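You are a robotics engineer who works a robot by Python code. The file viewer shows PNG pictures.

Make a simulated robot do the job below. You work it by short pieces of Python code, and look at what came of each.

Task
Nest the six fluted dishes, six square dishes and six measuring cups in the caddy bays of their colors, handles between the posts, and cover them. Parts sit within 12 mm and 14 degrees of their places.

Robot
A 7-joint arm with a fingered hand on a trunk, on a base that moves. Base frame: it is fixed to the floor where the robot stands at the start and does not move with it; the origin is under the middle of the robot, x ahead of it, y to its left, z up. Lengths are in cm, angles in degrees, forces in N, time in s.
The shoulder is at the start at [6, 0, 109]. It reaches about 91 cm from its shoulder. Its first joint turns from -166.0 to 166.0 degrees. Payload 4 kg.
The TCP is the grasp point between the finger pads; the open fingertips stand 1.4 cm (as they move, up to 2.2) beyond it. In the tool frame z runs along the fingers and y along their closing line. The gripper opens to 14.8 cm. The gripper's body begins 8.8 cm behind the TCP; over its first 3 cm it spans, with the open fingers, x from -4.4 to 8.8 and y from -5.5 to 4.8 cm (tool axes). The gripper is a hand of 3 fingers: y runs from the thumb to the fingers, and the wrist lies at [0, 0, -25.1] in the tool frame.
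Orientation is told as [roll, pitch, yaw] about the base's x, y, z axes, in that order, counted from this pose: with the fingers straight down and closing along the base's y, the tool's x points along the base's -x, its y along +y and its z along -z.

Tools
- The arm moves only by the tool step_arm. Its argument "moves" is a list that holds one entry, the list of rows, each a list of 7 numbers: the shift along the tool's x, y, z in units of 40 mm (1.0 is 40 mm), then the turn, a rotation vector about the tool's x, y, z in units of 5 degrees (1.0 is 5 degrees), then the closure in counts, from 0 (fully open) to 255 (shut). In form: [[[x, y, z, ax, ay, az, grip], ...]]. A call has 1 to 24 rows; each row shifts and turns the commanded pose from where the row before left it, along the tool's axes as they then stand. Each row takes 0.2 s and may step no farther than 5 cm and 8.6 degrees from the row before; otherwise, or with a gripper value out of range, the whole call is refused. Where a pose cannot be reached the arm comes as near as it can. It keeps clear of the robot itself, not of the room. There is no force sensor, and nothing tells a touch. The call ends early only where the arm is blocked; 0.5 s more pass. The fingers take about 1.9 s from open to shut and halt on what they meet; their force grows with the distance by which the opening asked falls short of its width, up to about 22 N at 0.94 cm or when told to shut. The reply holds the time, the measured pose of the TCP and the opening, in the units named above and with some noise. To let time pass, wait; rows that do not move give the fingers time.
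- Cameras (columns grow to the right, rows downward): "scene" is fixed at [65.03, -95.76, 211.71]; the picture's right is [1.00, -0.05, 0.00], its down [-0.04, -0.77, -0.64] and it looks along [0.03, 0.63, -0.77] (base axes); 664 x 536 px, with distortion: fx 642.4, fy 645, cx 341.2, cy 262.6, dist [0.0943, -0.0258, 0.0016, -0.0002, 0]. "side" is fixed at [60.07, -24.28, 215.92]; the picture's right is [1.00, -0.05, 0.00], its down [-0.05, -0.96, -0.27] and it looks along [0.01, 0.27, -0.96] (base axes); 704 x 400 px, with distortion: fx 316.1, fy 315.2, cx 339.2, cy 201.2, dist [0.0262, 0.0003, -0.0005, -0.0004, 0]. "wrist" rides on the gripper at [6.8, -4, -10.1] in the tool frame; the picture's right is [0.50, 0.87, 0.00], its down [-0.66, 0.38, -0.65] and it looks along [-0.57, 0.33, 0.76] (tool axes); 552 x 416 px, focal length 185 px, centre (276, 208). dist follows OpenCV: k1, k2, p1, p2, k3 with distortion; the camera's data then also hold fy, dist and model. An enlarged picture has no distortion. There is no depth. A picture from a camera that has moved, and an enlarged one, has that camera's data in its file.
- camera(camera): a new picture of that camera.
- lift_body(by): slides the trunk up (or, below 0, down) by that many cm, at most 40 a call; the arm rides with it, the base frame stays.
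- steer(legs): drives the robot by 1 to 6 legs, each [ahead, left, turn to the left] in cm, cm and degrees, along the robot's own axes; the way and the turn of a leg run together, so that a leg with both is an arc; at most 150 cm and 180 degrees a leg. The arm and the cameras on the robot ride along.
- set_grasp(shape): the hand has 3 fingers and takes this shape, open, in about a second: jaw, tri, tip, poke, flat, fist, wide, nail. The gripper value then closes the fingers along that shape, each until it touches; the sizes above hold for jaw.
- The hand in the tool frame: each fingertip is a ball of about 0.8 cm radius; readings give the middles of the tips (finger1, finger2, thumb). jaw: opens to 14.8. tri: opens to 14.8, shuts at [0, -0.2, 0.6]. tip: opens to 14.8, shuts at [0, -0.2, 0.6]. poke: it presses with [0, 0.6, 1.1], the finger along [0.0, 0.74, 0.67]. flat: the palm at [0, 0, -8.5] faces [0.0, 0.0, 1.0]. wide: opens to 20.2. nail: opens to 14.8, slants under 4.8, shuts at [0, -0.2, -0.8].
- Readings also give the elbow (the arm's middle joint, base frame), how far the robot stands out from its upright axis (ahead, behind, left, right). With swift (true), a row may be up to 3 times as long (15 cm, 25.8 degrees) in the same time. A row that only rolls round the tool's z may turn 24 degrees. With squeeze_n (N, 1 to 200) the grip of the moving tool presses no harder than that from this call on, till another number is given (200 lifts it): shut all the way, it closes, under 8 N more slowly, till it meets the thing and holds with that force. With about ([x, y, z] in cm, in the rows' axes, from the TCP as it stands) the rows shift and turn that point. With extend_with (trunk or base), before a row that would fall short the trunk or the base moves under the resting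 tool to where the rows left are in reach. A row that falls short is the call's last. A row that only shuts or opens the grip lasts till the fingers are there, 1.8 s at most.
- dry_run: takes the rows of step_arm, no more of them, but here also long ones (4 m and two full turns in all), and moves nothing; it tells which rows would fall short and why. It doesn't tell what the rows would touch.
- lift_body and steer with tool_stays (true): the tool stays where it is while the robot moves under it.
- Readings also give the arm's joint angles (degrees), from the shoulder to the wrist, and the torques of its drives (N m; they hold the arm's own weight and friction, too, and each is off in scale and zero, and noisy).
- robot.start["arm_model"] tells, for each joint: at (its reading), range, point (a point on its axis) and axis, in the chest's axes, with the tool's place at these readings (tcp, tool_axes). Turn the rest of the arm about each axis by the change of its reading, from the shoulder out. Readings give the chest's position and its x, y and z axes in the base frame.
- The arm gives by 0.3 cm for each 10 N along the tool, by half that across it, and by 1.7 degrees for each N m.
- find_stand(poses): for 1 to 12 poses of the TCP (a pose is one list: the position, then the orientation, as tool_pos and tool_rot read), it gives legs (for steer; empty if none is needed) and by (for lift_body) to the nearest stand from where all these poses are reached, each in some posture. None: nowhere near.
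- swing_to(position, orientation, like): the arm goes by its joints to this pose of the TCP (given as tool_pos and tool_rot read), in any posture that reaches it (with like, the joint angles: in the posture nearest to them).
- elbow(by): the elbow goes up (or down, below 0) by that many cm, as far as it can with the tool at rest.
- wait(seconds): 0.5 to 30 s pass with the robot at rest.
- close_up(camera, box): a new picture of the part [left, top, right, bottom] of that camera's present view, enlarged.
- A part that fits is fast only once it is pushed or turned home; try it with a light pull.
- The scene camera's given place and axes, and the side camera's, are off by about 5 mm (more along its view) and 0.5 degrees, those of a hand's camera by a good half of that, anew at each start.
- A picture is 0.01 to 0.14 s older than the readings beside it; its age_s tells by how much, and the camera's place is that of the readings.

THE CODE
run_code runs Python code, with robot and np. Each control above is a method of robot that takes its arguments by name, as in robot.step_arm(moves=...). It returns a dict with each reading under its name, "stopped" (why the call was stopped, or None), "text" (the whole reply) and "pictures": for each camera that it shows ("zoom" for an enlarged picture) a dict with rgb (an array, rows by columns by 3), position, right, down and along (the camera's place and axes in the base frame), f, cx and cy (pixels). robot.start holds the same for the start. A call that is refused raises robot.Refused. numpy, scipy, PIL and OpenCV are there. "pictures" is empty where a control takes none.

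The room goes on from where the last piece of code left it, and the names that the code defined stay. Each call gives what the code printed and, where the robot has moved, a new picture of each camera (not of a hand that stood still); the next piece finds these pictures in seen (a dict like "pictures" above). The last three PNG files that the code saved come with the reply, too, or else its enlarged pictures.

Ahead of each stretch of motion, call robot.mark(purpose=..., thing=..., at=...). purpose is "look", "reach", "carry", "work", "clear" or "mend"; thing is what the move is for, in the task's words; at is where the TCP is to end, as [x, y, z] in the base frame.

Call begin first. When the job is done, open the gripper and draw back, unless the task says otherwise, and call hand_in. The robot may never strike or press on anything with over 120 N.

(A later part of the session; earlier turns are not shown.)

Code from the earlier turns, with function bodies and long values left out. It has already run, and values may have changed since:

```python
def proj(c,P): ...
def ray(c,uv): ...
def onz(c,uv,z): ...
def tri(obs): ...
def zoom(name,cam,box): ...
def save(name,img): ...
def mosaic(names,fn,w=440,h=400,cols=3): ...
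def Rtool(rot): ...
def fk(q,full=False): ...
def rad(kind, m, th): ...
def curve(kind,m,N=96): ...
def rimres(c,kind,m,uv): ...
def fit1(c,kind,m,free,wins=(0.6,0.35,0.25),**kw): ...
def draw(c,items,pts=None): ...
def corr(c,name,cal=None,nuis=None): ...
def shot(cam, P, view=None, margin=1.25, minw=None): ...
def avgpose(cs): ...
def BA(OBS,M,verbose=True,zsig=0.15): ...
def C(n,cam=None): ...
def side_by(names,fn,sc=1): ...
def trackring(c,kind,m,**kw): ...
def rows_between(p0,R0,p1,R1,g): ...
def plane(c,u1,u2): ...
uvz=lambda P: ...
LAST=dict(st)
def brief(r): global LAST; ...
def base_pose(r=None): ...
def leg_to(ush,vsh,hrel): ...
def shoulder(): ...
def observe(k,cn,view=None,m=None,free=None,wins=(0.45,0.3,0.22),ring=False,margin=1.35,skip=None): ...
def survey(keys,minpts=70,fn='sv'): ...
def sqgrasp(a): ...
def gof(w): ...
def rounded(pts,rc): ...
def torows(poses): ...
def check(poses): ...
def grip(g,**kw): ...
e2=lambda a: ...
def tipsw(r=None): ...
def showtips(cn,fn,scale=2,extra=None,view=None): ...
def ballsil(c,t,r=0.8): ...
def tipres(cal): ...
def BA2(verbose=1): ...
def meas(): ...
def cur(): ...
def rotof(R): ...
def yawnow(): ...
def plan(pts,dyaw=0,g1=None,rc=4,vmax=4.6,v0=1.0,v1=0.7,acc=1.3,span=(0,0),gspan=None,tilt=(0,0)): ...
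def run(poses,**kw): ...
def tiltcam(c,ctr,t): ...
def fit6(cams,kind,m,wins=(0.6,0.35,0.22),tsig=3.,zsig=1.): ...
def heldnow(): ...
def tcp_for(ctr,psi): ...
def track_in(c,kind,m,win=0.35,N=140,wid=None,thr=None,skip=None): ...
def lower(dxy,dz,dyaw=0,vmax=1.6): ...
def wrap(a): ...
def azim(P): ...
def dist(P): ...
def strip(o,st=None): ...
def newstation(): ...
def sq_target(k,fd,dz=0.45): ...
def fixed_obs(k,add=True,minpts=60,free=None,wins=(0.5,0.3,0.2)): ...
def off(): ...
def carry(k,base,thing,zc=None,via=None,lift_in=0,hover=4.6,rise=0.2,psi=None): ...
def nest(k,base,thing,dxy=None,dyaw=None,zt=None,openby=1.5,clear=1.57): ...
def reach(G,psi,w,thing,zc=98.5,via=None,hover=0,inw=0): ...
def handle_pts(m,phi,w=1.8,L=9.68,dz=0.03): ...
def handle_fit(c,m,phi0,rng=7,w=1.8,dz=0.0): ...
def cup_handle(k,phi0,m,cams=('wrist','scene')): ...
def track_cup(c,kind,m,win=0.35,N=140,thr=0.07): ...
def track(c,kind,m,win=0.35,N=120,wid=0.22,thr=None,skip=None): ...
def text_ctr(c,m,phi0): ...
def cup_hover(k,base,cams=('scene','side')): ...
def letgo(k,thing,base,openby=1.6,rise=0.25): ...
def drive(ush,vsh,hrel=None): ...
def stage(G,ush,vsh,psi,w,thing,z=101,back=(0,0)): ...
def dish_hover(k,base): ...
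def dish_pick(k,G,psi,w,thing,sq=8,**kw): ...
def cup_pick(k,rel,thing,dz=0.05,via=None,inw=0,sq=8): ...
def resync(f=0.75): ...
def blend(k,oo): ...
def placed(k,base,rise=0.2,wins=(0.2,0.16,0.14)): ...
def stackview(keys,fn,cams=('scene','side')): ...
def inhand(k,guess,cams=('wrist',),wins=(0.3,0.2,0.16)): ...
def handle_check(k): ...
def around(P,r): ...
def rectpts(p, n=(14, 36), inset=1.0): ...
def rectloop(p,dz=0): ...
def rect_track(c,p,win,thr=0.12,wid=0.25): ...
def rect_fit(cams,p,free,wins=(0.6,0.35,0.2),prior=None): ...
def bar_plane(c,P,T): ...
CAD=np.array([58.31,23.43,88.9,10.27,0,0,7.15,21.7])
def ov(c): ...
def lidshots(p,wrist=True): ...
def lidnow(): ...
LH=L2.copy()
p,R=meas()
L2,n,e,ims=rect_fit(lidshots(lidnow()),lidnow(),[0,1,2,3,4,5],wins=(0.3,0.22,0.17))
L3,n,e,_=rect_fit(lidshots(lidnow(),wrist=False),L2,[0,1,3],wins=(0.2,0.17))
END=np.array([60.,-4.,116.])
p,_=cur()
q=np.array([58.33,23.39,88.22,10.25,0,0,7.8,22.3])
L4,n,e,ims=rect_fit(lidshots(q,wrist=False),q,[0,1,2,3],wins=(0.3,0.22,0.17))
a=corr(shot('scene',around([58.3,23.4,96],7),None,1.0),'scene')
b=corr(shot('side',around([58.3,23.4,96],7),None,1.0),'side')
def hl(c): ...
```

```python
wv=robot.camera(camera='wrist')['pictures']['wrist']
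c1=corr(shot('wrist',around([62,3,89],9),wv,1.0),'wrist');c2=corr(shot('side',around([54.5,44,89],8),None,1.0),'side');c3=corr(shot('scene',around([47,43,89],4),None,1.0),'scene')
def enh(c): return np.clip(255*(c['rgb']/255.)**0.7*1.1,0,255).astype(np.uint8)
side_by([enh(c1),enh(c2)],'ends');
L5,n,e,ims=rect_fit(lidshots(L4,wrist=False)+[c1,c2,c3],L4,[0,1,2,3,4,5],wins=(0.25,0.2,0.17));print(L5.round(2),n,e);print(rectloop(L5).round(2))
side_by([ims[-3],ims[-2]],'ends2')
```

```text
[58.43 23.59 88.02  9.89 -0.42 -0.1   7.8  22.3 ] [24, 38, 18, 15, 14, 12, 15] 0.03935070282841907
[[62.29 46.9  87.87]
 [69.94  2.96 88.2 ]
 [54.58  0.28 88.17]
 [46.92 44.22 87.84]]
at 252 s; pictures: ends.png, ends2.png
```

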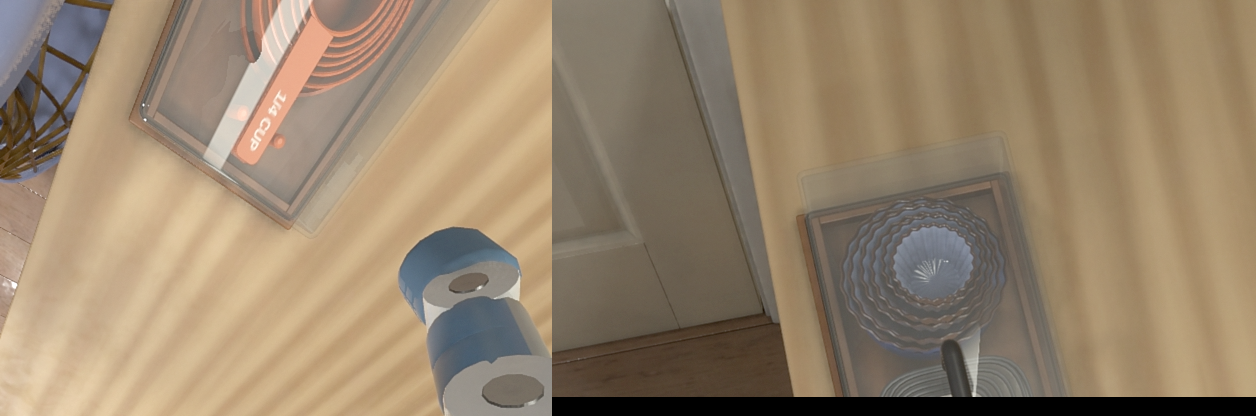

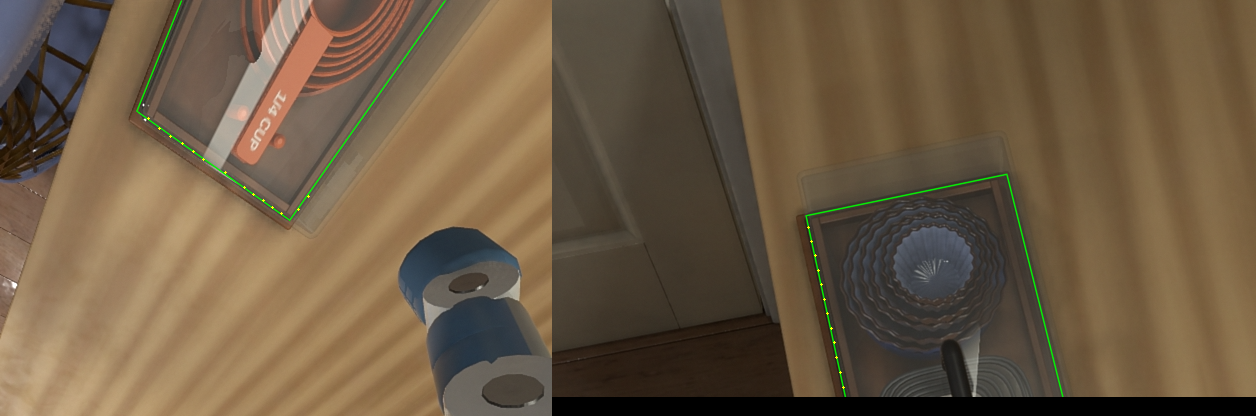

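Request:
hand_in()

```text
Handed in.
```

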